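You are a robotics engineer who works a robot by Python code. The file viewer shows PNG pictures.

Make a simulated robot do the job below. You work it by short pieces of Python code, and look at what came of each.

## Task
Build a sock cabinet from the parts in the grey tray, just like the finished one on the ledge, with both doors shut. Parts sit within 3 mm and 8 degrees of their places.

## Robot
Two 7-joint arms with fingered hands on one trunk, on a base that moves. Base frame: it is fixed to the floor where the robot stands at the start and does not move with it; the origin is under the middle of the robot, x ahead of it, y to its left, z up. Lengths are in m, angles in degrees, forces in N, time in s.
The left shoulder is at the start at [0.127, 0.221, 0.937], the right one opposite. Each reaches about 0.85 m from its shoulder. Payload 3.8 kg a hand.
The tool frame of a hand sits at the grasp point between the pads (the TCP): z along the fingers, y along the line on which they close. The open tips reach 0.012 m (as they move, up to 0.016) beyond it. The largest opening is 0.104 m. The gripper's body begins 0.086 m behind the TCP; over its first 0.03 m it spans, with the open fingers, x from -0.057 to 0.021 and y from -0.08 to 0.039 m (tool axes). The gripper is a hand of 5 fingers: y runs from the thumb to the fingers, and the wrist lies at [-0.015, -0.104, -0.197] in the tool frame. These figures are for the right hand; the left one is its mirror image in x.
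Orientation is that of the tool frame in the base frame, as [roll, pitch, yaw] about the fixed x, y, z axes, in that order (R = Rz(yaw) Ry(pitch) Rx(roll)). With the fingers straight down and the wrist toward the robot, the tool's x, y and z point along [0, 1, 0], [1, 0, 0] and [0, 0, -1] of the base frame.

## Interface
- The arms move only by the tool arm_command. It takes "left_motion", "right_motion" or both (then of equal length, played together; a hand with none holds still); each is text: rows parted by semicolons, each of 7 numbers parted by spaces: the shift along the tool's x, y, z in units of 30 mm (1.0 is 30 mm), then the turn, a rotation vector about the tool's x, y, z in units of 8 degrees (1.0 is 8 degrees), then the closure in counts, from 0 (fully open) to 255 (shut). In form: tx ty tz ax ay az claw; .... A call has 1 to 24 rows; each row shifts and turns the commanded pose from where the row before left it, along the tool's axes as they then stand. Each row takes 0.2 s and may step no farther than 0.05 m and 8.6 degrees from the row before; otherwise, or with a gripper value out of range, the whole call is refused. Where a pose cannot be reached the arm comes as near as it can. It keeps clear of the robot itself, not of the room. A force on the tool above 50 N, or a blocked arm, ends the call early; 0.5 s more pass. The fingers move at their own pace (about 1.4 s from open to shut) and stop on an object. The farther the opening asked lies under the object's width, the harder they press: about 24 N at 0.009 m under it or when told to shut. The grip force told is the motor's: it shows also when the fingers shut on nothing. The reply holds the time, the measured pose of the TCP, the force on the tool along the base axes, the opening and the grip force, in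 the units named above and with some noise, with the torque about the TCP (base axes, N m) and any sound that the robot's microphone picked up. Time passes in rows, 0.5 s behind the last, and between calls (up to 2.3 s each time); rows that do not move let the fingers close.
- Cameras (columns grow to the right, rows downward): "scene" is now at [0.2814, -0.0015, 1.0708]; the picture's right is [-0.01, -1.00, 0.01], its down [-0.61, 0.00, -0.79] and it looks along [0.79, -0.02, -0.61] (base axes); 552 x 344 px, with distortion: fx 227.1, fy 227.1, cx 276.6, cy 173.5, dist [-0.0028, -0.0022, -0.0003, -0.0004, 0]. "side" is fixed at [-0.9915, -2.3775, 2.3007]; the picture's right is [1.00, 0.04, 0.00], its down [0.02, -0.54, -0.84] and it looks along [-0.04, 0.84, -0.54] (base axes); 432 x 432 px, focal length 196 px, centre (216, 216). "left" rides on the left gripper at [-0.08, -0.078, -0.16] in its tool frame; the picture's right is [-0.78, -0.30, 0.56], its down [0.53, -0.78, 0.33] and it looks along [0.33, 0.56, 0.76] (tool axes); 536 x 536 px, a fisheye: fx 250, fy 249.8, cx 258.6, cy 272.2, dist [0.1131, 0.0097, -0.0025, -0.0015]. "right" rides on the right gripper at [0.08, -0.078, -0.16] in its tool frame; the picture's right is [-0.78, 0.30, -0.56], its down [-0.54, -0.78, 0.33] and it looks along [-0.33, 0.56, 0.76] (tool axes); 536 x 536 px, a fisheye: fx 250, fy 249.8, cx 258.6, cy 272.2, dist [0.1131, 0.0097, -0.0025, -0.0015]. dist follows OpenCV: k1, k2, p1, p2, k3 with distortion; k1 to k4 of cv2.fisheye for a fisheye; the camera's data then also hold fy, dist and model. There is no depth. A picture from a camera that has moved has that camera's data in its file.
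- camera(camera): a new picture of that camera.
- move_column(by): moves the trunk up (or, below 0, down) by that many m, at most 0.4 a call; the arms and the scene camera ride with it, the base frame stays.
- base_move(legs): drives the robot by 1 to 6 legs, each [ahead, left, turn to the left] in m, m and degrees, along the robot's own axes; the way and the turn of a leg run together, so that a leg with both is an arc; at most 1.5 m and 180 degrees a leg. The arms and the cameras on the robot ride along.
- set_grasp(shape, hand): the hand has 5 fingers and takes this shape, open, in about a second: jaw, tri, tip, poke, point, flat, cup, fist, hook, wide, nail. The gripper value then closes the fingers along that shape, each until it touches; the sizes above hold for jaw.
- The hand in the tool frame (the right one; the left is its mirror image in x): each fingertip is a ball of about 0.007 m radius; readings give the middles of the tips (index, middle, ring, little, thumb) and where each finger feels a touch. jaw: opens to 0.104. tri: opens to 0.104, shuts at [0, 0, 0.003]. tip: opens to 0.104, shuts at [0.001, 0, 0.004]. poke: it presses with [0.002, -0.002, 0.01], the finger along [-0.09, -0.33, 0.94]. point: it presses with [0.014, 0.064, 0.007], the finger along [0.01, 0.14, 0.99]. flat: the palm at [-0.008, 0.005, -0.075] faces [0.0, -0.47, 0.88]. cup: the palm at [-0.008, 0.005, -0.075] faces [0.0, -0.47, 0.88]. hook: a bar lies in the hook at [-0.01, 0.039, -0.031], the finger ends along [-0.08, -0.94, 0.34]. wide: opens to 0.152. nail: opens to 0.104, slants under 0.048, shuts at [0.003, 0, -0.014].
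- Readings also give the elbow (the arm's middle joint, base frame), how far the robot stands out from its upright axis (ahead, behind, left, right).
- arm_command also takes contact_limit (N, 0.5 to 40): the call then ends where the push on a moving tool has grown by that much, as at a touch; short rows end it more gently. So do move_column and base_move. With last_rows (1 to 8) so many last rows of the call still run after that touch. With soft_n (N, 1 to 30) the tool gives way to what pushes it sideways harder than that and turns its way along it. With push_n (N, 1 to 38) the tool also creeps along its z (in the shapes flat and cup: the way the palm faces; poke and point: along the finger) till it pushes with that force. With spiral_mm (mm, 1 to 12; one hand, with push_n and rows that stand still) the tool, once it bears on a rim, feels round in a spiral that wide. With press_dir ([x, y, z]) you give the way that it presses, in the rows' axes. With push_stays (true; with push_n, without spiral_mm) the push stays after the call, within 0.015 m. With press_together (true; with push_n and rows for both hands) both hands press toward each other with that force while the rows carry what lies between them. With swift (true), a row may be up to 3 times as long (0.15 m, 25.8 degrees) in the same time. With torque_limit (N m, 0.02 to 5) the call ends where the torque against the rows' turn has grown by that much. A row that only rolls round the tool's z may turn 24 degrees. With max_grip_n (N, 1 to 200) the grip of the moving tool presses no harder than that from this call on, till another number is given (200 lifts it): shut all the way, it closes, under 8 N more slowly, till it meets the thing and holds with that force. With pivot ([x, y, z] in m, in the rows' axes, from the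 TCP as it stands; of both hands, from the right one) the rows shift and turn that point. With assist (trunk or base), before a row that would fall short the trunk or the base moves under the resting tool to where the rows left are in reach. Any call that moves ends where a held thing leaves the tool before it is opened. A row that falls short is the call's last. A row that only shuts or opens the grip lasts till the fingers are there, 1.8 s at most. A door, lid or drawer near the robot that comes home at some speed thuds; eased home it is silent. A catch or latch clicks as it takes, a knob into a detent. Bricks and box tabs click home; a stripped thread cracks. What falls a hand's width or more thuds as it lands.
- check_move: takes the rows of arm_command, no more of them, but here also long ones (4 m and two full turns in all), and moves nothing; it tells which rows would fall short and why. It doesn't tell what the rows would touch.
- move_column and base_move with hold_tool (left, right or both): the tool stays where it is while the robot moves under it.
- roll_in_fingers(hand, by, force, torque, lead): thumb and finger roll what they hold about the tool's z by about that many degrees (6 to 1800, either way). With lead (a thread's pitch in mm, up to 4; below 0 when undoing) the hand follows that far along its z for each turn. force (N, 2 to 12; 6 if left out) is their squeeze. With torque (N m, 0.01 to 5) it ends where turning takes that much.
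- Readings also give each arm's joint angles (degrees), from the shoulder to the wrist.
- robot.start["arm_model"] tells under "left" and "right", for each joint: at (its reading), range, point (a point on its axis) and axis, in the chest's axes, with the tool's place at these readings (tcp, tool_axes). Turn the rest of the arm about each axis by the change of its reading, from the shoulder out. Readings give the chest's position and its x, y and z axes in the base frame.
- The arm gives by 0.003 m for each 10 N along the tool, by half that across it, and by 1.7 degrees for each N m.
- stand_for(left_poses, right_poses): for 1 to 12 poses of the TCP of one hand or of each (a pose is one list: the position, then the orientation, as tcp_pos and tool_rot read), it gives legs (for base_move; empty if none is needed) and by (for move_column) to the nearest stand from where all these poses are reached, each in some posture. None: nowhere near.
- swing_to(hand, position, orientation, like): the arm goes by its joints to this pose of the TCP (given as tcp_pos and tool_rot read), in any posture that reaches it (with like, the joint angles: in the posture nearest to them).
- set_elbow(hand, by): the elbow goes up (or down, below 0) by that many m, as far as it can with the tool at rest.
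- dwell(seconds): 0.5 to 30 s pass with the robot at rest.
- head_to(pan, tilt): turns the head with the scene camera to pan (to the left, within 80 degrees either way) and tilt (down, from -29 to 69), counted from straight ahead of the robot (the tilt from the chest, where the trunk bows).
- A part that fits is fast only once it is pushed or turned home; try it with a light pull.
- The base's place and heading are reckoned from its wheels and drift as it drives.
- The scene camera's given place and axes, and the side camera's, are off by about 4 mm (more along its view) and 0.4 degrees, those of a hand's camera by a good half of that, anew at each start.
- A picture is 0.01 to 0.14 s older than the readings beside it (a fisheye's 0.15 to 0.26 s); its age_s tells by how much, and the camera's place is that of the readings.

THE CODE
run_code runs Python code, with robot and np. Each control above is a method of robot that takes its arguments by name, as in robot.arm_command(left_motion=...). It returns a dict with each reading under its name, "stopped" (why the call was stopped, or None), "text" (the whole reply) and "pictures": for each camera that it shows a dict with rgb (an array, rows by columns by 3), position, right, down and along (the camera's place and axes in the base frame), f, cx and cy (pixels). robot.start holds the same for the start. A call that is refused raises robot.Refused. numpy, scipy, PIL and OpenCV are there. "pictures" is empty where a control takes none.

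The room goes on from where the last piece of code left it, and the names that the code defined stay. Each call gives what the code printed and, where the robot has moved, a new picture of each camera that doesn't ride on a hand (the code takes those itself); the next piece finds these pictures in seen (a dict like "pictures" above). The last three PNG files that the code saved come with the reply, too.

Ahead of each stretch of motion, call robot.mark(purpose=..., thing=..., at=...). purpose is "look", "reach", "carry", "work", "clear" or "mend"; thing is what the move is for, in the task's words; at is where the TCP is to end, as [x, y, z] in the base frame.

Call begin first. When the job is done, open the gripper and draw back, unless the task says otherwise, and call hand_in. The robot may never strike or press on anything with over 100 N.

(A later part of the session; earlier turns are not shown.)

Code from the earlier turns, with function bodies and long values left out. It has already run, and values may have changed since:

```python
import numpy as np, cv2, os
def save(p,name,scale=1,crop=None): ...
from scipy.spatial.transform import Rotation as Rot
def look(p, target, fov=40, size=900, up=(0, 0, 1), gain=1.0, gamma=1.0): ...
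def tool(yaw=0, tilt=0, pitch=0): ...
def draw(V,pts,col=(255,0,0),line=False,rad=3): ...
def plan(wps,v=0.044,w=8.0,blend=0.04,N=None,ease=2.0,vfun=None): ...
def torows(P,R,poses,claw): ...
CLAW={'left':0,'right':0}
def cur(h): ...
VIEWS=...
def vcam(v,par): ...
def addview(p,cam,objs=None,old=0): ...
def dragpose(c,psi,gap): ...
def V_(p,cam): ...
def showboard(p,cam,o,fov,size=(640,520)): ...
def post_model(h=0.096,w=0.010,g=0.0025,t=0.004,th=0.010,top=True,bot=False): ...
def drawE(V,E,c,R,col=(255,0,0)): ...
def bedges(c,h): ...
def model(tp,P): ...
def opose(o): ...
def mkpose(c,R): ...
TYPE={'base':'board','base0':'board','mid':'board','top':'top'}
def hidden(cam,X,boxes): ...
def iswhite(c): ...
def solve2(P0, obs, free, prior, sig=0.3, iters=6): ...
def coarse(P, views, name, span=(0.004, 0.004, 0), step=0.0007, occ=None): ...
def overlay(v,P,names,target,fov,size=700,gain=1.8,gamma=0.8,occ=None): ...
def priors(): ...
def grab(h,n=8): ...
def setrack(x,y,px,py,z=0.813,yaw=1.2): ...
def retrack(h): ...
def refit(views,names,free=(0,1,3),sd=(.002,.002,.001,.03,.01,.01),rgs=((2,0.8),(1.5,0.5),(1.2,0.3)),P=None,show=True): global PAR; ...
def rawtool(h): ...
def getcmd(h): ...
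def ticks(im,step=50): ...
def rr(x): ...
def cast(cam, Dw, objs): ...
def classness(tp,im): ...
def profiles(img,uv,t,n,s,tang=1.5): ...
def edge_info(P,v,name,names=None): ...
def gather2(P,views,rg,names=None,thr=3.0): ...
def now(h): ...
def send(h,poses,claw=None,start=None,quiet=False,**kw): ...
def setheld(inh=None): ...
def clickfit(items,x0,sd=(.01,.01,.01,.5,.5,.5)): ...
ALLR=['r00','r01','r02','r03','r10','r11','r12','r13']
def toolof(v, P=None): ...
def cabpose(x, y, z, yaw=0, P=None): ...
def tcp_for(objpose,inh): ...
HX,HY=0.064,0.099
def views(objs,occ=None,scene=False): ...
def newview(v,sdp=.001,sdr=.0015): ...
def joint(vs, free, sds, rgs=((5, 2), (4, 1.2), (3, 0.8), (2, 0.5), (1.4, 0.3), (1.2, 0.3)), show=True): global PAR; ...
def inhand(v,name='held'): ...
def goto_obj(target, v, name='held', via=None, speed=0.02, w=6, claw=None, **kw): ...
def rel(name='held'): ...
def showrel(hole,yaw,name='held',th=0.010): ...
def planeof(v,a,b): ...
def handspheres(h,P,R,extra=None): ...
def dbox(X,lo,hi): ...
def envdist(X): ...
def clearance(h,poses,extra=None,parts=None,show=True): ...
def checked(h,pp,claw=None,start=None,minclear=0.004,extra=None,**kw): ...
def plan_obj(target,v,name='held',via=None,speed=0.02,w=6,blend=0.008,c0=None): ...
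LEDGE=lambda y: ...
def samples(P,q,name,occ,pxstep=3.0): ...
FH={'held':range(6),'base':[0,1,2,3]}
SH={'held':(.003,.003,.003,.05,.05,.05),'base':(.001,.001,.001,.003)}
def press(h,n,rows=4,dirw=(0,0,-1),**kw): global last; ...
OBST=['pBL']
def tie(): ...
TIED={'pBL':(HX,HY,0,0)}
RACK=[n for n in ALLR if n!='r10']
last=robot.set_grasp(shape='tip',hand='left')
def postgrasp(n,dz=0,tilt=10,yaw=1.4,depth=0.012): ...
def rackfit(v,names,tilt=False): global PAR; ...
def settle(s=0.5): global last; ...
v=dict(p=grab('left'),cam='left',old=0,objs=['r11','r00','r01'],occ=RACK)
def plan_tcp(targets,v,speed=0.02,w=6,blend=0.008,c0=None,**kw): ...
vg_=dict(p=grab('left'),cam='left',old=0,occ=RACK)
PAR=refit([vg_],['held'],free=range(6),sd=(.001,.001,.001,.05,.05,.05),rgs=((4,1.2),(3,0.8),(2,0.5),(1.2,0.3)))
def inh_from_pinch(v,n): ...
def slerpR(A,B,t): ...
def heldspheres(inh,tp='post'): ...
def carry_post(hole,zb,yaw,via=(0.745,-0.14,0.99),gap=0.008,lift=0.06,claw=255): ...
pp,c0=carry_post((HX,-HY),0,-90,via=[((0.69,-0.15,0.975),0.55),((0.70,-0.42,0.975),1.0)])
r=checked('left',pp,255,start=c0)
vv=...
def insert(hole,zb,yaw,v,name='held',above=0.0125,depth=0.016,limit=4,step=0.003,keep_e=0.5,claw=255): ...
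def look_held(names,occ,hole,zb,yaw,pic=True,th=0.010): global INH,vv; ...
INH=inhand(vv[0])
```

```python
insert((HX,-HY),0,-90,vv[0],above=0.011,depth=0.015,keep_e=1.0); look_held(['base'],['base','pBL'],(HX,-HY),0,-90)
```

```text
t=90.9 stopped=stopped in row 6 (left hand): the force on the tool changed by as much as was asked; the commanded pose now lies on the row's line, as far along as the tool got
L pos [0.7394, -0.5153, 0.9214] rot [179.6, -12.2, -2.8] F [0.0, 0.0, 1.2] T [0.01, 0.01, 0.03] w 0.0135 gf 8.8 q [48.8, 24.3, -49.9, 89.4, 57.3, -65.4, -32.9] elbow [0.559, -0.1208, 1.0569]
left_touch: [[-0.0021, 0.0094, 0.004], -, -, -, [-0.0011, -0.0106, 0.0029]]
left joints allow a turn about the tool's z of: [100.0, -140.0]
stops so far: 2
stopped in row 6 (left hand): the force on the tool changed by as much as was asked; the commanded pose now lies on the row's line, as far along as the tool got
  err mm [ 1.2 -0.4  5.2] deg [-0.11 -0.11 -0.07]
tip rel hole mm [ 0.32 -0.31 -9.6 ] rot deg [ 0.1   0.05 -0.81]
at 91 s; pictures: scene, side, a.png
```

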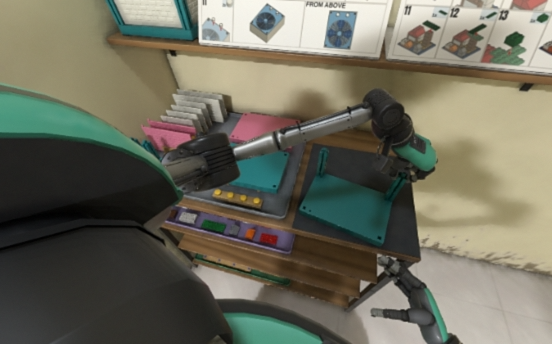

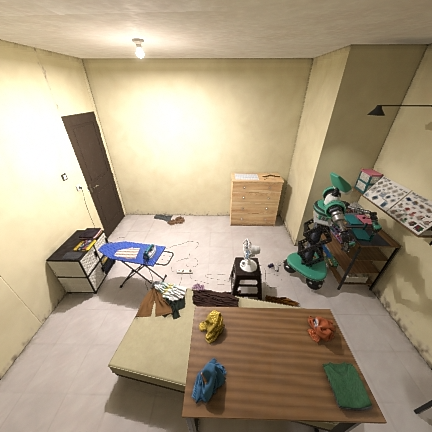

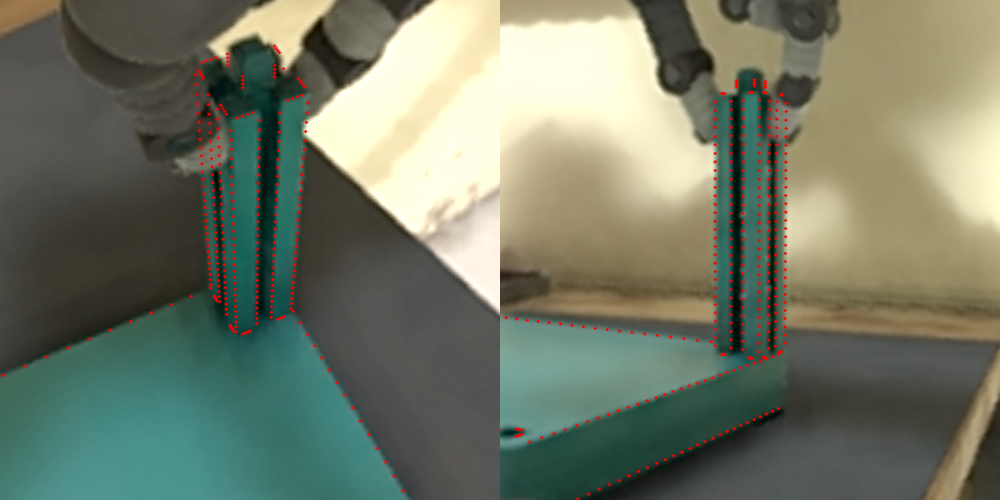

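```python
setrack(0.6412,0.1014,0.0524,0.0473,z=0.8157,yaw=1.2)
def addtied(n,tp,x,y,z,yaw=0):
    TYPE[n]=tp; TIED[n]=(x,y,z,yaw); tie(); OBST.append(n)
addtied('pBR','post',HX,-HY,0)
def release_and_reach(target,via,rise=0.045,op=172,claw_end=None,thing='post',nxt='next post',pre=None):
    c0=now('left'); wps=[c0,(c0[0]+[0,0,rise],c0[1])]+[(np.array(p,float),slerpR(c0[1],target[1],t)) for p,t in via]+[pre or (target[0]+[0,0,0.025],target[1]),target]
    pp=plan(wps,blend=[0.018]+[0.07]*len(via)+[0.02],v=0.042,vfun=lambda p:0.016+0.6*min(np.linalg.norm(p-target[0]),np.linalg.norm(p-c0[0])))+[target]
    q=pp if len(pp)<=24 else [pp[int(i)] for i in np.linspace(0,len(pp)-1,24).round()]
    cl=clearance('left',pp); t=robot.check_move(left_motion=';'.join(torows(*c0,q,op)))['text'].split('\n')[0]
    if cl<0.004 or not t.startswith('every row'): print('NOT MOVED',t); return None
    robot.mark(purpose='clear',thing=thing,at=(c0[0]+[0,0,rise]).tolist()); send('left',[c0],op,start=c0,quiet=True)
    robot.mark(purpose='reach',thing=nxt,at=target[0].tolist())
    cl_=[op]*3+list(np.linspace(op,claw_end or op,max(len(pp)-6,1)))+[claw_end or op]*3
    return send('left',pp,cl_[:len(pp)],start=c0)
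r=release_and_reach(postgrasp('r12',0.034,12),[((0.70,-0.40,0.985),0.0),((0.70,-0.14,0.985),0.5)],thing='post 2',nxt='post 3')
def at_rack(n):
    global v
    v=dict(p=grab('left'),cam='left',old=0,occ=RACK); rackfit(v,[k for k in RACK if abs(PAR[k][1]-PAR[n][1]+0.02)<0.08]+['mid'])
    save(overlay(v,PAR,RACK,PAR[n][:3]+[-0.01,-0.01,0.07],40,600,gain=1.6),'a.png')
if r: at_rack('r12')
```

```text
clear mm: pBR 45 (row 0, s10), wall 59 (row 21, s9), ledge 79 (row 1, s0)
t=97.4 stopped=None
L pos [0.6906, 0.1976, 0.9397] rot [-179.8, -11.8, 91.1] F [-0.7, 0.5, 0.0] T [0.01, 0.05, -0.01] w 0.0359 gf 0.1 q [28.5, 125.0, -77.0, 106.0, 64.5, -6.3, 41.8] elbow [0.365, 0.1115, 1.3695]
left joints allow a turn about the tool's z of: [0.0, 0.0]
stops so far: 2
  err mm [-0.   0.7 -1. ] deg [-0.2   0.19 -0.26]
hand really at [0.6907 0.1989 0.9393] reading off by [ 0.1  1.3 -0.4] [('r00', 54, 0.36), ('r01', 61, 0.33), ('r02', 96, 0.43), ('r03', 115, 0.33), ('r12', 106, 0.5), ('r13', 44, 0.46), ('mid', 96, 0.16)]
at 97 s; pictures: scene, side, a.png
```

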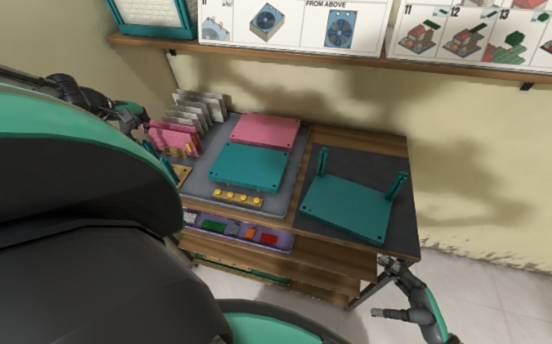

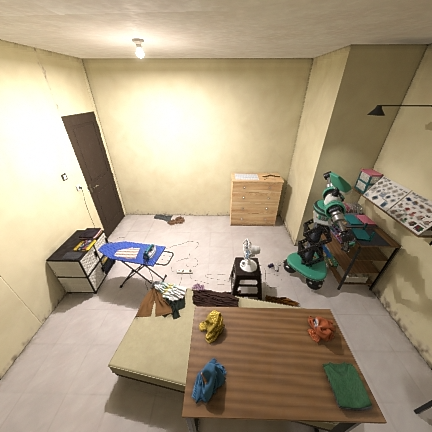

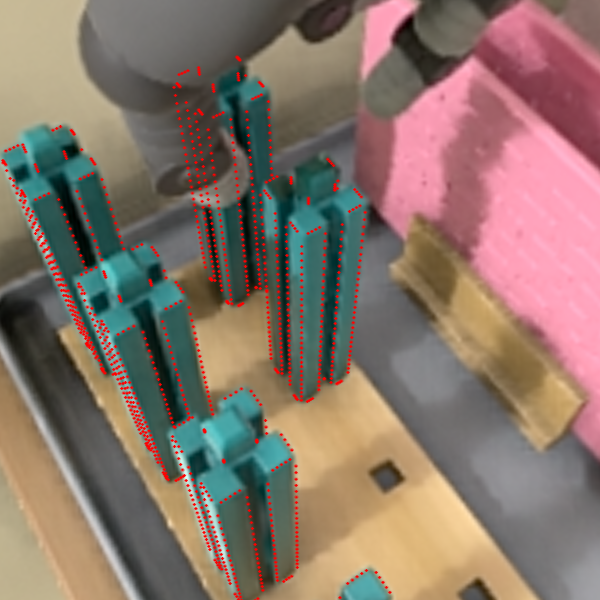

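```python
def grasp_post(n,tilt,yaw=1.4):
    global INH
    c0=now('left'); e=cur('left')[0]-c0[0]
    pp,_=plan_tcp([postgrasp(n,0.024,tilt,yaw),postgrasp(n,0,tilt,yaw)],v,speed=0.015,c0=c0); pp=[(P+0.6*e*min(1,(i+1)/2),R) for i,(P,R) in enumerate(pp)]
    r=checked('left',pp+[pp[-1]]*2,[CLAW['left']]*(len(pp)+1)+[255],start=c0,max_grip_n=14)
    if r is None: return None
    w=dict(p=grab('left'),cam='left',old=0,occ=RACK); RACK.remove(n); rackfit(w,[k for k in RACK if abs(PAR[k][1]-PAR[n][1]+0.02)<0.08]+['mid'])
    INH=inh_from_pinch(w,n); print('axis in tool',INH[1][:,2]); return r
def hover_look(hole,zb,yaw,names,occ,th=0.010,size=600):
    global vv,INH
    setheld(); vv=views(['held']+names,['held']+occ); joint(vv,FH,{'held':(.005,.005,.003,.08,.06,.06),'base':SH['base']},rgs=((7,2.5),(5,2),(4,1.2),(3,0.8),(2,0.5),(1.4,0.3),(1.2,0.3))); tie(); showrel((hole[0],hole[1],zb),yaw,th=th); INH=inhand(vv[0])
    c=PAR['held'][:3]; save(np.hstack([overlay(vv[0],PAR,['held']+names,c+[0,0,0.03],34,size),overlay(vv[1],PAR,['held']+names,c+[0,0,0.04],36,size)]),'a.png')
if grasp_post('r12',12):
    pp,c0=carry_post((-HX,-HY),0,-90,via=[((0.70,0.06,0.985),0.2),((0.68,-0.17,0.985),0.65),((0.625,-0.40,0.98),1.0)],lift=0.055)
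    r=checked('left',pp,255,start=c0)
    if r: hover_look((-HX,-HY),0,-90,['base'],['base']+OBST)
```

```text
clear mm: wall 60 (row 0, s9), ledge 144 (row 0, s6), table 148 (row 3, s7)
t=100.1 stopped=None
L pos [0.6916, 0.1953, 0.9071] rot [179.5, -12.0, 91.1] F [-0.2, -0.1, -1.0] T [0.02, 0.01, -0.02] w 0.0167 gf 14.3 q [42.3, 119.4, -86.6, 104.3, 52.9, -11.0, 46.2] elbow [0.3523, 0.129, 1.3317]
left_mean force: [-0.29, 0.03, 0.08]
left_touch: [[-0.0011, 0.0106, 0.0041], -, -, -, [0.0, -0.0087, 0.0022]]
right_mean force: [-0.02, 0.14, -0.19]
left joints allow a turn about the tool's z of: [0.0, -160.0]
stops so far: 2
  err mm [ 0.9  0.1 -0.1] deg [-0.1  -0.18 -0.23]
hand really at [0.6927 0.1964 0.9076] reading off by [1.1 1.1 0.5] [('r00', 58, 0.37), ('r01', 98, 0.21), ('r02', 113, 0.28), ('r03', 107, 0.49), ('r13', 13, 0.89), ('mid', 92, 0.12)]
axis in tool [ 0.2033  0.02   -0.9789]
22 rows
clear mm: wall 61 (row 0, s9), ledge 105 (row 5, s9), pBR 109 (row 21, s9)
t=105.3 stopped=None
L pos [0.6156, -0.4919, 0.9392] rot [178.6, -12.0, -9.8] F [0.0, 0.5, -0.5] T [-0.02, 0.01, 0.05] w 0.0164 gf 14.1 q [43.0, 34.9, -54.5, 116.1, 56.1, -67.1, -21.6] elbow [0.5458, -0.0685, 1.0574]
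left_touch: [[-0.0009, 0.011, 0.0042], -, -, -, [-0.0001, -0.009, 0.0025]]
left joints allow a turn about the tool's z of: [180.0, -130.0]
stops so far: 2
  err mm [-0.5 -0.2  1. ] deg [-0.27 -0.23  0.09]
held [ 0.6154 -0.4935  0.8474] [-99.55  -0.63  -0.03] moved [-0.4 -1.   0.1] sd [0.63 0.63 0.61]
base [ 0.6964 -0.4063  0.8175] [-10.19] moved [-0.  -0.6 -0.1] sd [0.62 0.63 0.6 ]
  view left [-0.4  0.8  0.4 -0.5  0.2 -0.1] [('held', 112, 0.13), ('base', 120, 0.08)]
  view right [-0.6  0.7 -0.3 -0.4 -0.3 -0.3] [('held', 144, 0.15), ('base', 53, 0.15)]
tip rel hole mm [-0.42 -1.18  9.12] rot deg [-0.04  0.63  0.63]
at 105 s; pictures: scene, side, a.png
```

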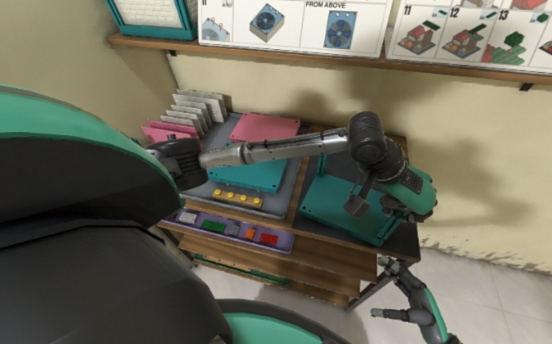

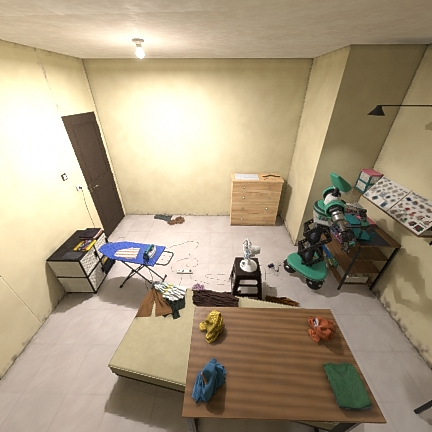

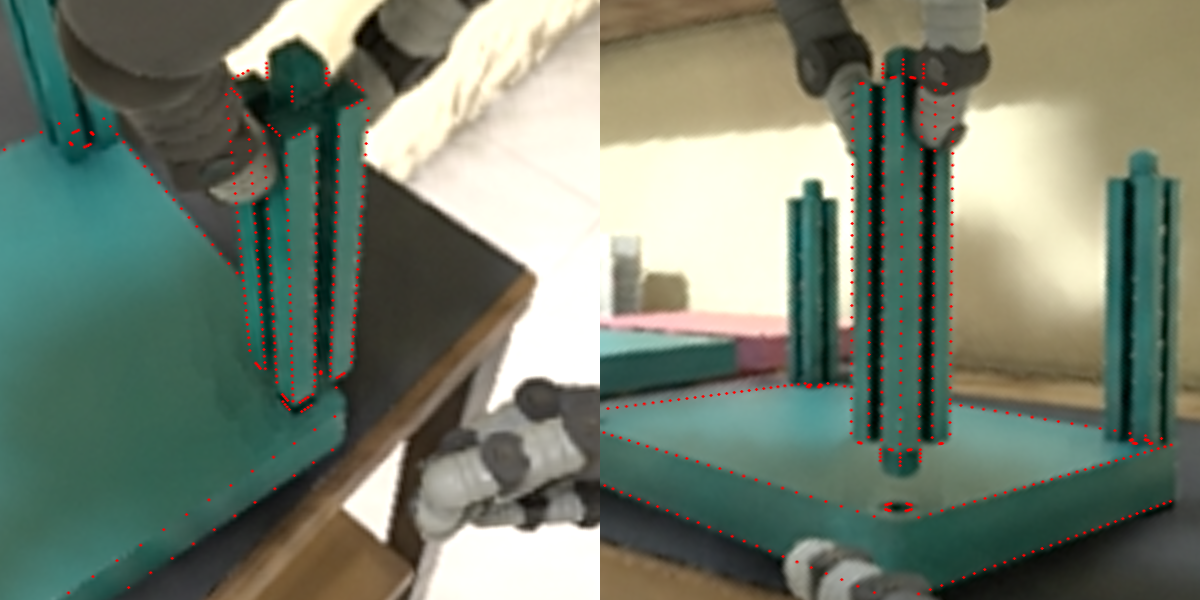

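```python
def tiprel(hole,zb,th=0.010,name='held'):
    c,R=rel(name); return c-R[:,2]*th-np.array([hole[0],hole[1],zb])
def put_post(hole,zb,yaw,names,occ):
    c0=now('left'); e=cur('left')[0]-c0[0]
    pp,_=plan_obj(cabpose(hole[0],hole[1],zb+0.0125,yaw),vv[0],speed=0.006,w=3,c0=c0); pp=[(P+0.5*e*(i+1)/len(pp),R) for i,(P,R) in enumerate(pp)]
    send('left',pp+[pp[-1]],255,start=c0,quiet=True); look_held(names,occ,hole,zb,yaw,pic=False)
    for k in range(3):
        t=tiprel(hole,zb); insert(hole,zb,yaw,vv[0],above=0.010+max(t[2]-0.0007,0.0008),depth=0.016,keep_e=1.0); look_held(names,occ,hole,zb,yaw)
        if tiprel(hole,zb)[2]<-0.0085: return True
        if tiprel(hole,zb)[2]<-0.002: break
    return False
if put_post((-HX,-HY),0,-90,['base'],['base']+OBST):
    addtied('pFR','post',-HX,-HY,0)
    r=release_and_reach(postgrasp('r13',0.034,24),[((0.635,-0.40,0.985),0.0),((0.69,-0.14,0.985),0.5)],thing='post 3',nxt='post 4')
    if r: at_rack('r13')
```

```text
tip rel hole mm [-0.69 -0.39  1.97] rot deg [ 0.22  0.29 -0.27]
t=108.5 stopped=stopped in row 7 (left hand): the force on the tool changed by as much as was asked; the commanded pose now lies on the row's line, as far along as the tool got
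L pos [0.6139, -0.4927, 0.921] rot [178.6, -12.6, -10.2] F [0.4, 0.8, 1.3] T [-0.03, -0.01, 0.0] w 0.0164 gf 13.7 q [41.0, 35.5, -55.5, 115.5, 54.3, -64.3, -23.0] elbow [0.5375, -0.0616, 1.048]
left_touch: [[-0.0016, 0.0115, 0.0043], -, -, -, [-0.0009, -0.009, 0.0026]]
left joints allow a turn about the tool's z of: [180.0, -140.0]
stops so far: 2
stopped in row 7 (left hand): the force on the tool changed by as much as was asked; the commanded pose now lies on the row's line, as far along as the tool got
  err mm [-1.7 -2.7  5.4] deg [-0.05  0.    0.15]
tip rel hole mm [ -0.09  -1.08 -10.28] rot deg [ 0.36 -0.08 -0.5 ]
clear mm: wall 28 (row 21, s9), pFR 43 (row 0, s7), pBR 102 (row 0, s9)
t=114.8 stopped=None
L pos [0.6911, 0.2437, 0.9418] rot [-179.8, -24.2, 91.3] F [-0.1, -0.1, -0.2] T [-0.02, 0.01, 0.01] w 0.036 gf 0.1 q [42.7, 122.2, -84.4, 104.4, 43.4, -18.6, 47.7] elbow [0.3414, 0.127, 1.3428]
left joints allow a turn about the tool's z of: [10.0, -160.0]
stops so far: 2
  err mm [1.5 0.1 1.2] deg [ 0.2   0.19 -0.02]
hand really at [0.69   0.2461 0.9453] reading off by [-1.1  2.4  3.5] [('r01', 68, 0.38), ('r02', 110, 0.43), ('r03', 103, 0.43), ('r13', 132, 0.55), ('mid', 38, 0.21)]
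at 115 s; pictures: scene, side, a.png
```

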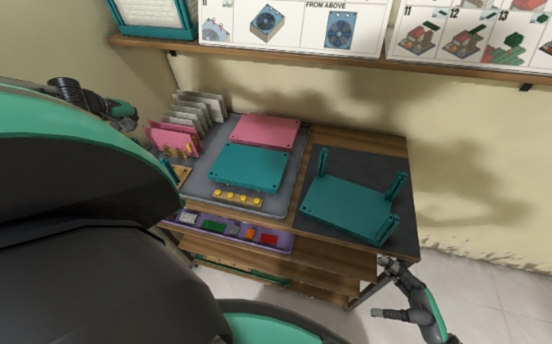

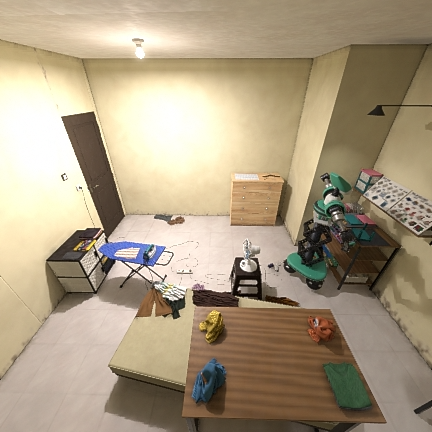

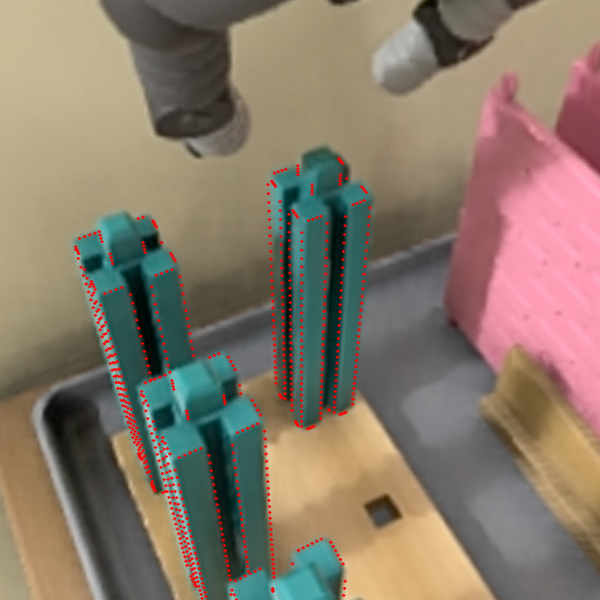

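```python
def at_rack(n,pic=True):
    global v,PAR
    v=dict(p=grab('left'),cam='left',old=0,occ=RACK,objs=[n])
    PAR=refit([v],[n],free=(0,1,2,3),sd=(.003,.003,.001,.06,.02,.02),rgs=((5,2),(4,1.2),(3,0.8),(2,0.5),(1.3,0.3)))
    if pic: save(overlay(v,PAR,RACK,PAR[n][:3]+[-0.01,-0.01,0.07],40,600,gain=1.6),'b.png')
at_rack('r13')
if grasp_post('r13',24):
    pp,c0=carry_post((-HX,HY),0,-90,via=[((0.705,0.08,0.985),0.2),((0.69,-0.14,0.985),0.7)],lift=0.055)
    r=checked('left',pp,255,start=c0)
    if r: hover_look((-HX,HY),0,-90,['base'],['base']+OBST)
```

```text
r13 [0.6916 0.24   0.8141] [0.26 0.   0.  ] moved mm [ 1.  -4.3 -1.6] sd [0.37 0.72 0.73] [(139, 0.24)]
clear mm: wall 30 (row 0, s9), table 140 (row 3, s7), ledge 141 (row 0, s9)
t=117.6 stopped=None
L pos [0.6889, 0.24, 0.9041] rot [179.9, -23.9, 91.4] F [0.3, -0.5, -0.2] T [0.02, -0.03, 0.0] w 0.0169 gf 13.5 q [51.1, 117.6, -93.2, 102.5, 32.6, -20.1, 54.6] elbow [0.3456, 0.1376, 1.31]
left_mean force: [0.08, -0.06, 0.07]
left_touch: [[-0.0028, 0.0086, 0.0035], -, -, -, [-0.0016, -0.0105, 0.0016]]
right_mean force: [-0.1, -0.05, 0.15]
left joints allow a turn about the tool's z of: [10.0, -150.0]
stops so far: 2
  err mm [-0.7  0.5 -0.8] deg [ 0.09  0.07 -0.15]
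hand really at [0.6892 0.241  0.9043] reading off by [0.3 1.  0.2] [('r01', 108, 0.18), ('r02', 162, 0.18), ('r03', 118, 0.4), ('mid', 35, 0.26)]
axis in tool [ 0.4223 -0.042  -0.9055]
19 rows
clear mm: wall 33 (row 0, s9), ledge 103 (row 6, s9), model 122 (row 6, s9)
t=122.0 stopped=None
L pos [0.6497, -0.3003, 0.9375] rot [-177.4, -25.0, -11.6] F [-0.4, -0.5, 0.7] T [-0.02, 0.0, 0.02] w 0.0169 gf 13.8 q [-35.1, 121.6, 8.4, 134.6, 45.9, -10.0, 6.1] elbow [0.5239, 0.0442, 1.3433]
left_touch: [[-0.0035, 0.0099, 0.003], -, -, -, [-0.0037, -0.0104, 0.0022]]
left joints allow a turn about the tool's z of: [20.0, -40.0]
stops so far: 2
  err mm [-0.5 -1.2  0.2] deg [-0.05 -0.01 -0.08]
held [ 0.6514 -0.2968  0.8483] [-99.13  -0.14   2.42] moved [1.  2.  1.1] sd [0.65 0.7  0.72]
base [ 0.6956 -0.4073  0.818 ] [-10.28] moved [-0.4 -0.8 -0.3] sd [0.67 0.64 0.63]
  view left [-0.2  0.4  0.3 -0.2 -0.5  0.4] [('held', 192, 0.15), ('base', 136, 0.08)]
  view right [-0.6  0.3  0.3 -0.1 -0.3 -0.1] [('held', 59, 0.12), ('base', 59, 0.1)]
tip rel hole mm [0.85 2.25 9.61] rot deg [2.42 0.16 1.15]
at 122 s; pictures: scene, side, b.png, a.png
```

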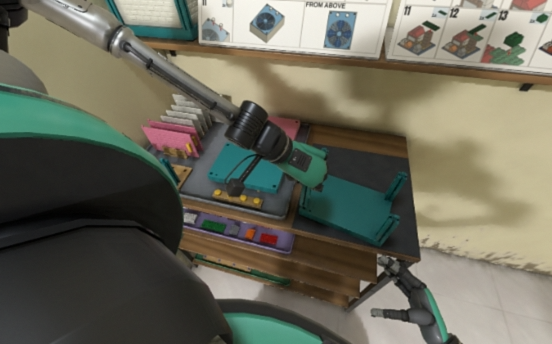

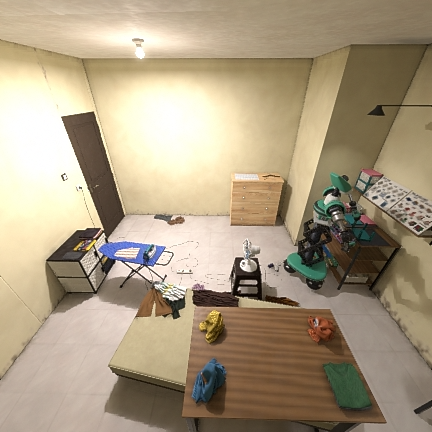

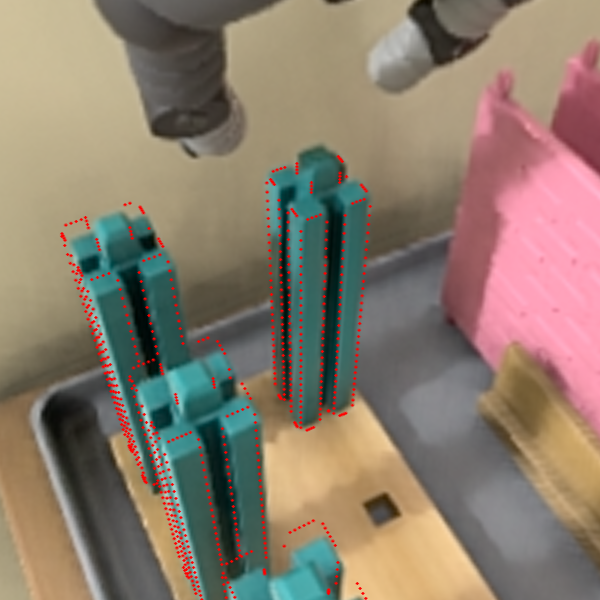

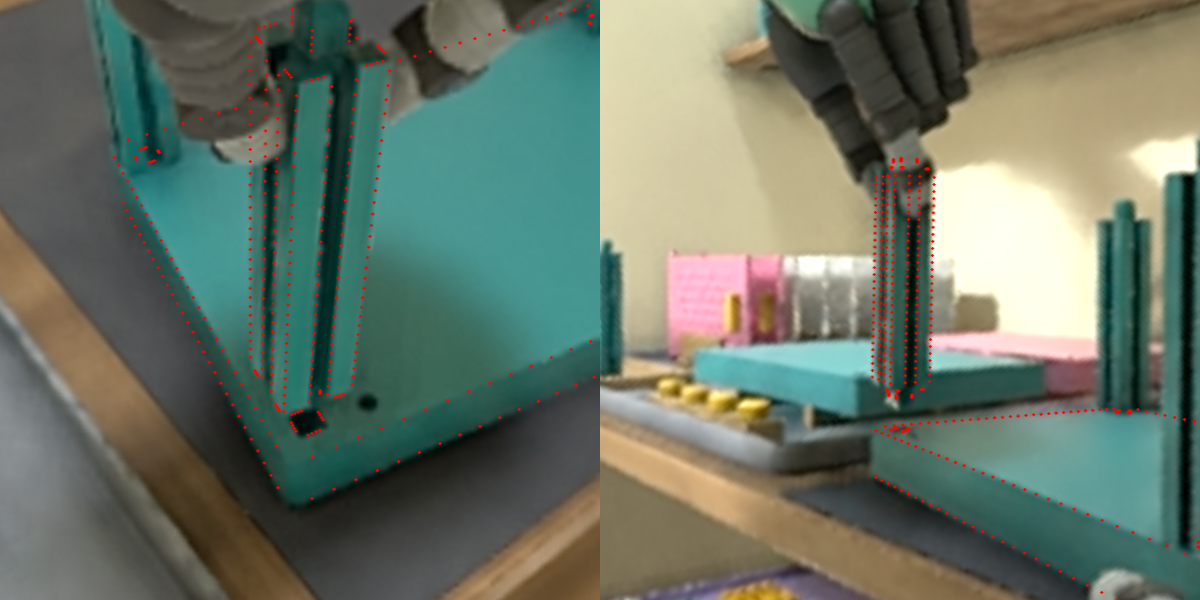

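```python
ok=put_post((-HX,HY),0,-90,['base'],['base']+OBST); print(ok)
if ok: addtied('pFL','post',-HX,HY,0)
PAR['side']=np.array([0.003,0.117,0.099]); PAR['back']=np.array([0.003,0.187,0.099]); PAR['door']=np.array([0.005,0.170,0.098])
PANS=['d1','d2','s1','s2','s3','s4','b1','b2']
for i,n in enumerate(PANS):
    TYPE[n]={'d':'door','s':'side','b':'back'}[n[0]]; PAR[n]=np.array([0.7575+0.0316*i,0.176+0.0007*i,0.8145,np.radians(1.2),0,0])
ims=[overlay(VIEWS[10],PAR,PANS,[0.85,0.14,0.87],48,800,gain=1.3),overlay(VIEWS[6],PAR,PANS,[0.86,0.17,0.87],36,800,gain=1.3),overlay(VIEWS[8],PAR,PANS,[0.84,0.18,0.87],42,800,gain=1.3),overlay(v,PAR,PANS,[0.82,0.16,0.87],62,800,gain=1.3)]
save(np.vstack([np.hstack(ims[:2]),np.hstack(ims[2:])]),'a.png')
```

```text
tip rel hole mm [0.78 1.41 1.74] rot deg [ 0.86 -0.08 -0.78]
t=125.5 stopped=stopped in row 8 (left hand): the force on the tool changed by as much as was asked; the commanded pose now lies on the row's line, as far along as the tool got
L pos [0.6481, -0.2963, 0.9167] rot [179.0, -25.0, -10.4] F [0.0, -0.1, 1.8] T [-0.03, 0.03, 0.02] w 0.0162 gf 14.2 q [-40.8, 115.9, 9.9, 132.5, 41.8, -8.1, 4.0] elbow [0.5223, 0.0619, 1.3125]
left_touch: [[-0.003, 0.0094, 0.0028], -, -, -, [-0.002, -0.0114, 0.0021]]
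left joints allow a turn about the tool's z of: [20.0, -20.0]
stops so far: 2
stopped in row 8 (left hand): the force on the tool changed by as much as was asked; the commanded pose now lies on the row's line, as far along as the tool got
  err mm [-0.1  1.1  3. ] deg [-0.02  0.04 -0.06]
tip rel hole mm [ -0.22   0.34 -10.34] rot deg [ 0.29  0.15 -1.3 ]
True
at 125 s; pictures: scene, side, a.png
```

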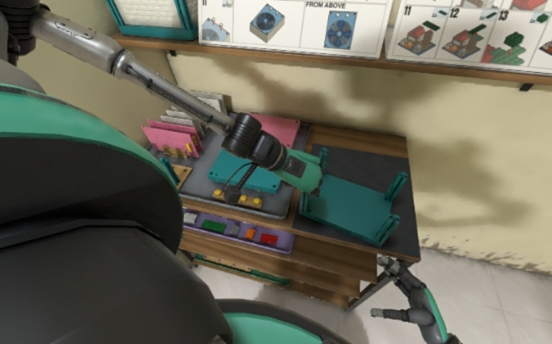

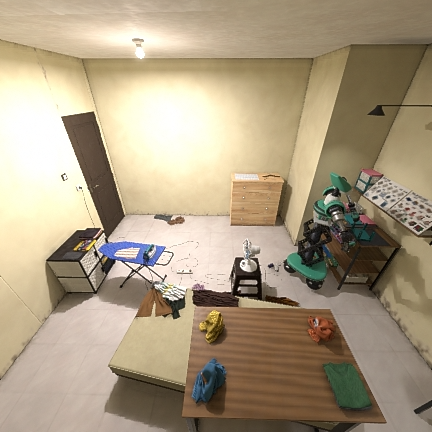

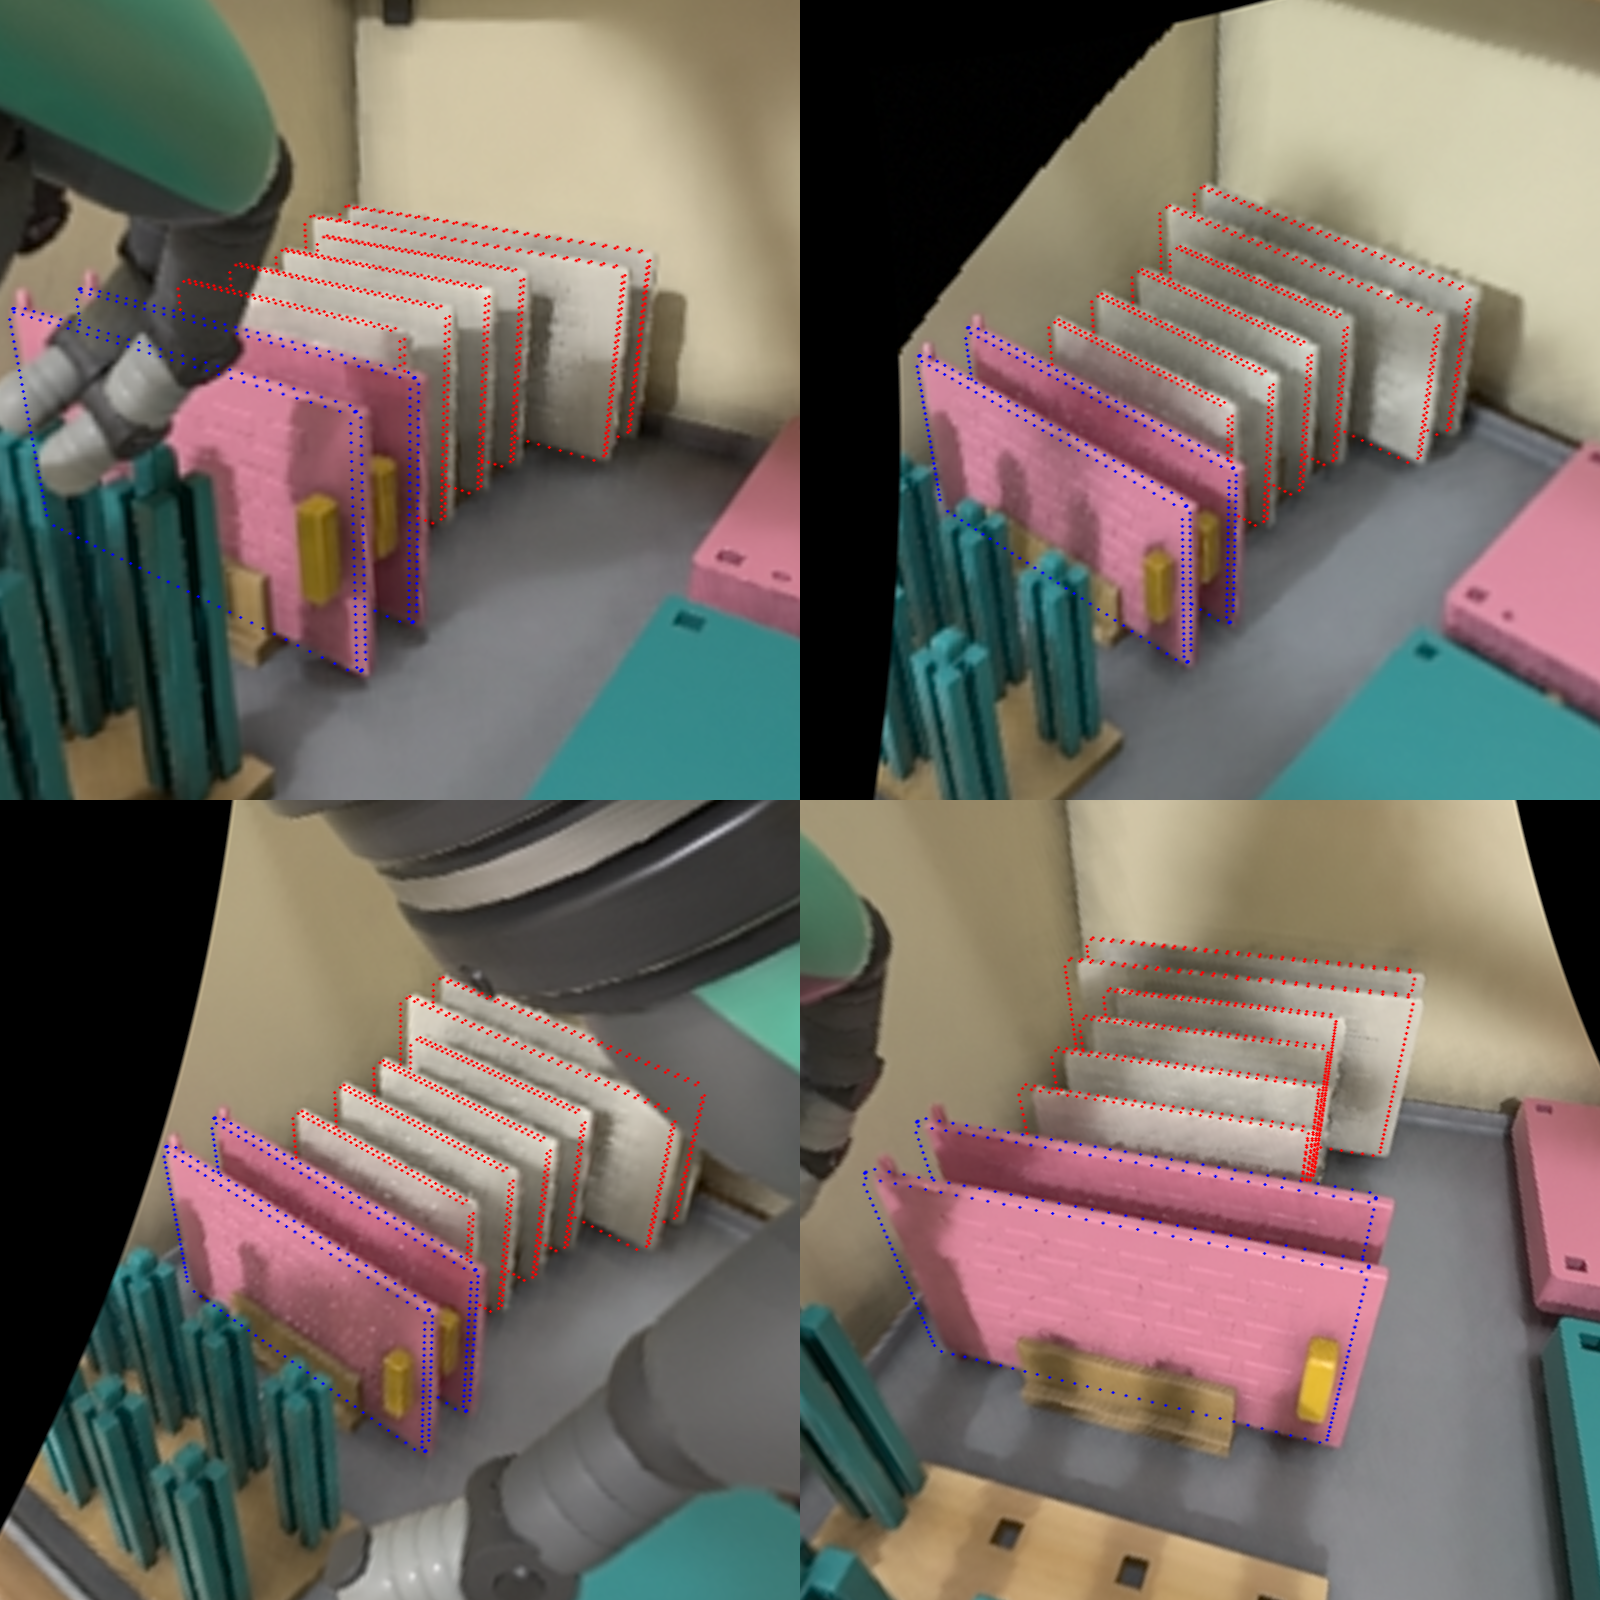

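```python
for n in PANS: PAR[n][1]-=0.005; PAR[n][0]+=0.0005
newview(v); v['objs']=['mid','top']
PV=[dict(w,objs=PANS+['mid','top'],occ=PANS+ALLR+['mid','top']) for w in (VIEWS[10],VIEWS[6],VIEWS[8],VIEWS[0],VIEWS[3],VIEWS[5],VIEWS[17],v)]
pr=priors(); pr.update({n:(PAR[n].copy(),np.array([.003,.003,.002,.015,.005,.02])) for n in PANS}); pr.update({k:(PAR[k].copy(),np.array([.001,.004,.003])) for k in('side','back','door')})
fr={n:[0,1,2,3,5] for n in PANS}; fr.update({k:None for k in('side','back','door')}); fr.update({'v%d'%w['id']:None for w in PV})
for rg,sg in ((3,1.0),(2.5,0.7),(2,0.5),(1.4,0.35)):
    obs=gather2(PAR,PV,rg); PAR,SD,rs=solve2(PAR,obs,fr,pr,sg)
for k in('side','back','door'): print(k,PAR[k],SD[k])
for n in PANS: print(n,PAR[n][:3],np.degrees(PAR[n][3:]).round(1),SD[n][:3])
a=overlay(PV[0],PAR,PANS,[0.85,0.14,0.87],44,700,gain=1.3); b=overlay(PV[-1],PAR,PANS,[0.82,0.16,0.87],58,700,gain=1.3)
save(np.hstack([a,b]),'a.png')
P,R=toolof(vv[0]); VF=look(vcam(vv[0],PAR),P+R@np.array([0,0.01,-0.03]),42,800,up=-R[:,2],gain=2.2,gamma=0.75)
for y in np.arange(-0.04,0.061,0.01): draw(VF,np.array([[-0.007,y,0.01],[-0.007,y,-0.08]])@R.T+P,(0,255,0) if abs(y)>1e-6 else (255,0,0),True)
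for z in np.arange(-0.08,0.011,0.01): draw(VF,np.array([[-0.007,-0.04,z],[-0.007,0.06,z]])@R.T+P,(0,255,0) if abs(z)>1e-6 else (255,0,0),True)
save(VF,'b.png'); print(last['left_fingertips'])
```

```text
side [0.0001 0.1189 0.0992] [0.0001 0.0003 0.0006]
back [0.0004 0.1887 0.0996] [0.0003 0.0005 0.0005]
door [0.0054 0.1726 0.0973] [0.0001 0.0004 0.0004]
d1 [0.7589 0.174  0.8156] [ 1.   0.  -0.2] [0.0003 0.0003 0.0004]
d2 [0.7907 0.1746 0.8152] [1.  0.  0.1] [0.0004 0.0003 0.0004]
s1 [0.825  0.1763 0.8144] [ 1.   0.  -0.4] [0.0005 0.0003 0.0007]
s2 [0.8575 0.177  0.8142] [ 1.1  0.  -0.6] [0.0005 0.0003 0.0006]
s3 [0.8895 0.1774 0.8147] [ 1.1  0.  -0.9] [0.0006 0.0003 0.0006]
s4 [0.9222 0.1784 0.8141] [ 1.   0.  -0.7] [0.0007 0.0003 0.0007]
b1 [0.9514 0.1787 0.8137] [0.9 0.  0.5] [0.0007 0.0003 0.0005]
b2 [0.9844 0.1786 0.8134] [1.5 0.  0.1] [0.001  0.0004 0.0006]
[[-0.0021, 0.0136, 0.0039], [0.0093, -0.0016, -0.0593], [0.0254, -0.0052, -0.0647], [0.0366, -0.0068, -0.0703], [-0.0001, -0.0163, 0.0023]]
at 125 s; pictures: a.png, b.png
```

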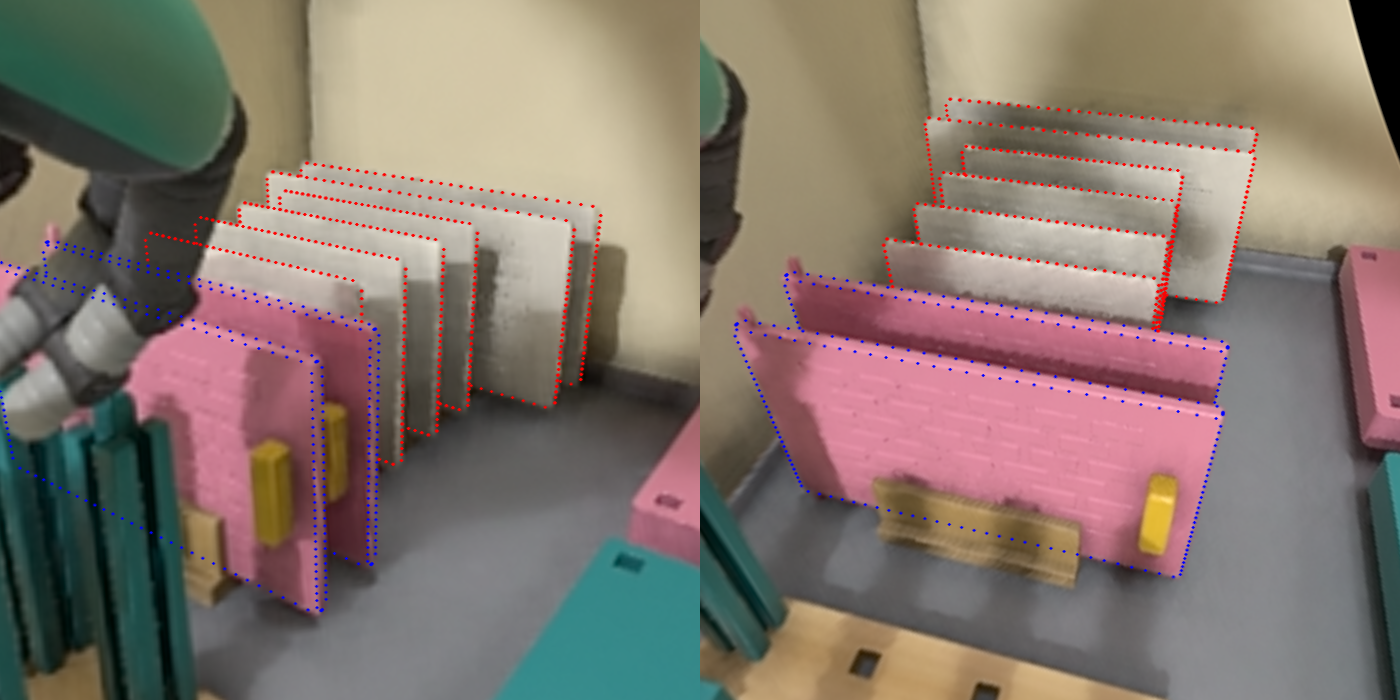

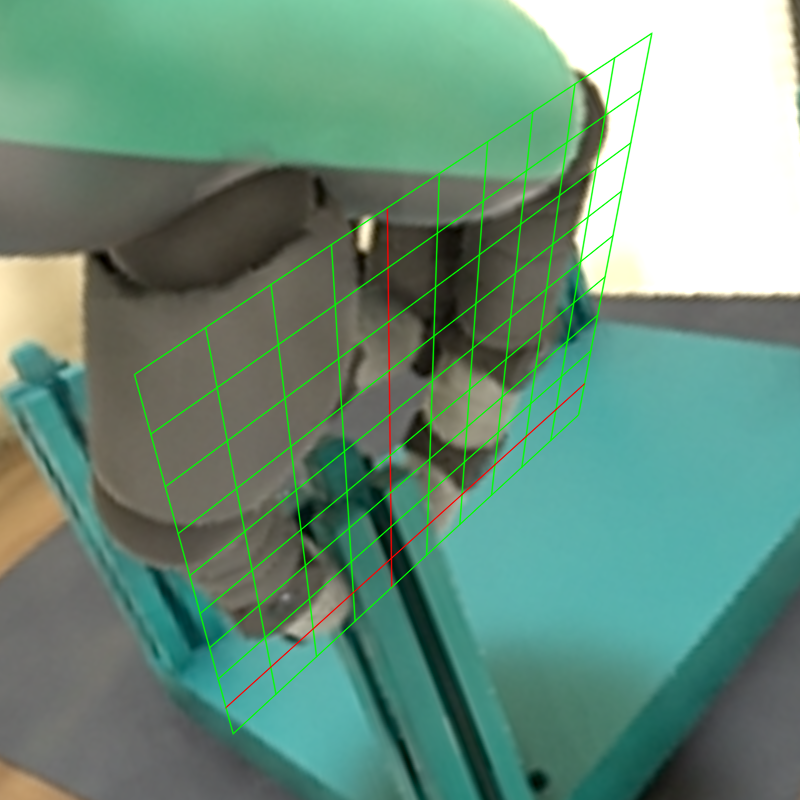

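```python
PAR['side']=np.array([0.003,0.1170,0.099]); PAR['back']=np.array([0.003,0.1870,0.099]); PAR['door']=np.array([0.005,0.172,0.0973])
for i,n in enumerate(PANS[2:]): PAR[n]=np.array([0.8230+0.0320*i,0.1763+0.0006*i,0.8143,np.radians(1.1),0,0])
def pangrasp(n,dz=0,tilt=0,depth=0.006,along=0.0,back=0.0):
    c,Ro=opose(PAR[n]); H=PAR[TYPE[n]][2]; R=tool(np.degrees(PAR[n][3]),tilt)
    return c+Ro@np.array([0,along,H-depth])+[back,0,dz]-R@np.array([0,0.0,0.0035]),R
c0=now('left'); robot.mark(purpose='clear',thing='post 4',at=[0.675,-0.25,0.975])
pp=plan([c0,(c0[0]+[0,0,0.045],c0[1]),(np.array([0.685,-0.26,0.98]),tool(-85,20))],v=0.03,blend=0.015)
r=checked('left',[c0]+pp,172,start=c0,quiet=True)
robot.mark(purpose='reach',thing='side panel 1',at=pangrasp('s1')[0].tolist())
last=robot.set_grasp(shape='tri',hand='left'); CLAW['left']=0
Th=pangrasp('s1',0.024,4); c0=now('left')
pp=plan([c0,(np.array([0.75,-0.08,0.975]),tool(-35,12)),(np.array([0.80,0.14,0.96]),Th[1]),Th],blend=[0.08,0.03],v=0.042,vfun=lambda p:0.016+0.6*np.linalg.norm(p-Th[0]))+[Th]
r=checked('left',pp,np.minimum(220,np.linspace(40,380,len(pp))),start=c0); print(last['left_fingertips'])
def at_pan(n,pic=True):
    global v,PAR
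    near=[k for k in PANS if abs(PAR[k][0]-PAR[n][0])<0.07]
    v=dict(p=grab('left'),cam='left',old=0,occ=PANS+RACK,objs=near+[k for k in('mid','top') if k not in TIED]); rackfit(v,v['objs'])
    PAR=refit([v],[n],free=(0,1,5),sd=(.001,.002,.001,.02,.01,.02),rgs=((2,0.6),(1.3,0.3)))
    if pic:
        P,R=toolof(v); V=look(vcam(v,PAR),P+[0,-0.015,-0.04],50,800,gain=1.5,gamma=0.9); V['rgb']=overlay(v,PAR,near,P+[0,-0.015,-0.04],50,800,gain=1.5,gamma=0.9,occ=PANS); save(V,'a.png')
if r: at_pan('s1')
```

```text
clear mm: pFL 36 (row 0, s10), pBL 114 (row 0, s9), ledge 140 (row 5, s6)
clear mm: ledge 45 (row 14, s1), model 64 (row 14, s1), wall 70 (row 14, s9)
t=132.6 stopped=None
L pos [0.8209, 0.1749, 0.9338] rot [-180.0, -3.7, 91.3] F [-0.2, -0.5, 0.4] T [-0.01, -0.02, -0.01] w 0.0141 gf 0.0 q [16.7, 103.9, -49.4, 79.4, 110.7, -22.1, -3.1] elbow [0.4342, 0.1219, 1.2901]
left joints allow a turn about the tool's z of: [0.0, 0.0]
stops so far: 2
  err mm [-2.1 -1.2 -1. ] deg [-0.3  -0.01  0.2 ]
[[-0.0076, 0.0136, 0.0036], [0.0086, 0.014, 0.0038], [0.0248, -0.0066, -0.0555], [0.0362, -0.0078, -0.0617], [0.0002, -0.0148, 0.0036]]
hand really at [0.8226 0.1753 0.9326] reading off by [ 1.7  0.4 -1.2] [('d1', 102, 0.26), ('d2', 83, 0.2), ('s1', 64, 0.29), ('s2', 92, 0.43), ('s3', 98, 0.45), ('mid', 49, 0.21), ('top', 112, 0.06)]
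s1 [0.8225 0.1758 0.8143] [1.1 0.  0.3] moved mm [-0.5 -0.5  0. ] sd [0.48 0.21 0.  ] [(69, 0.37)]
at 133 s; pictures: scene, side, a.png
```

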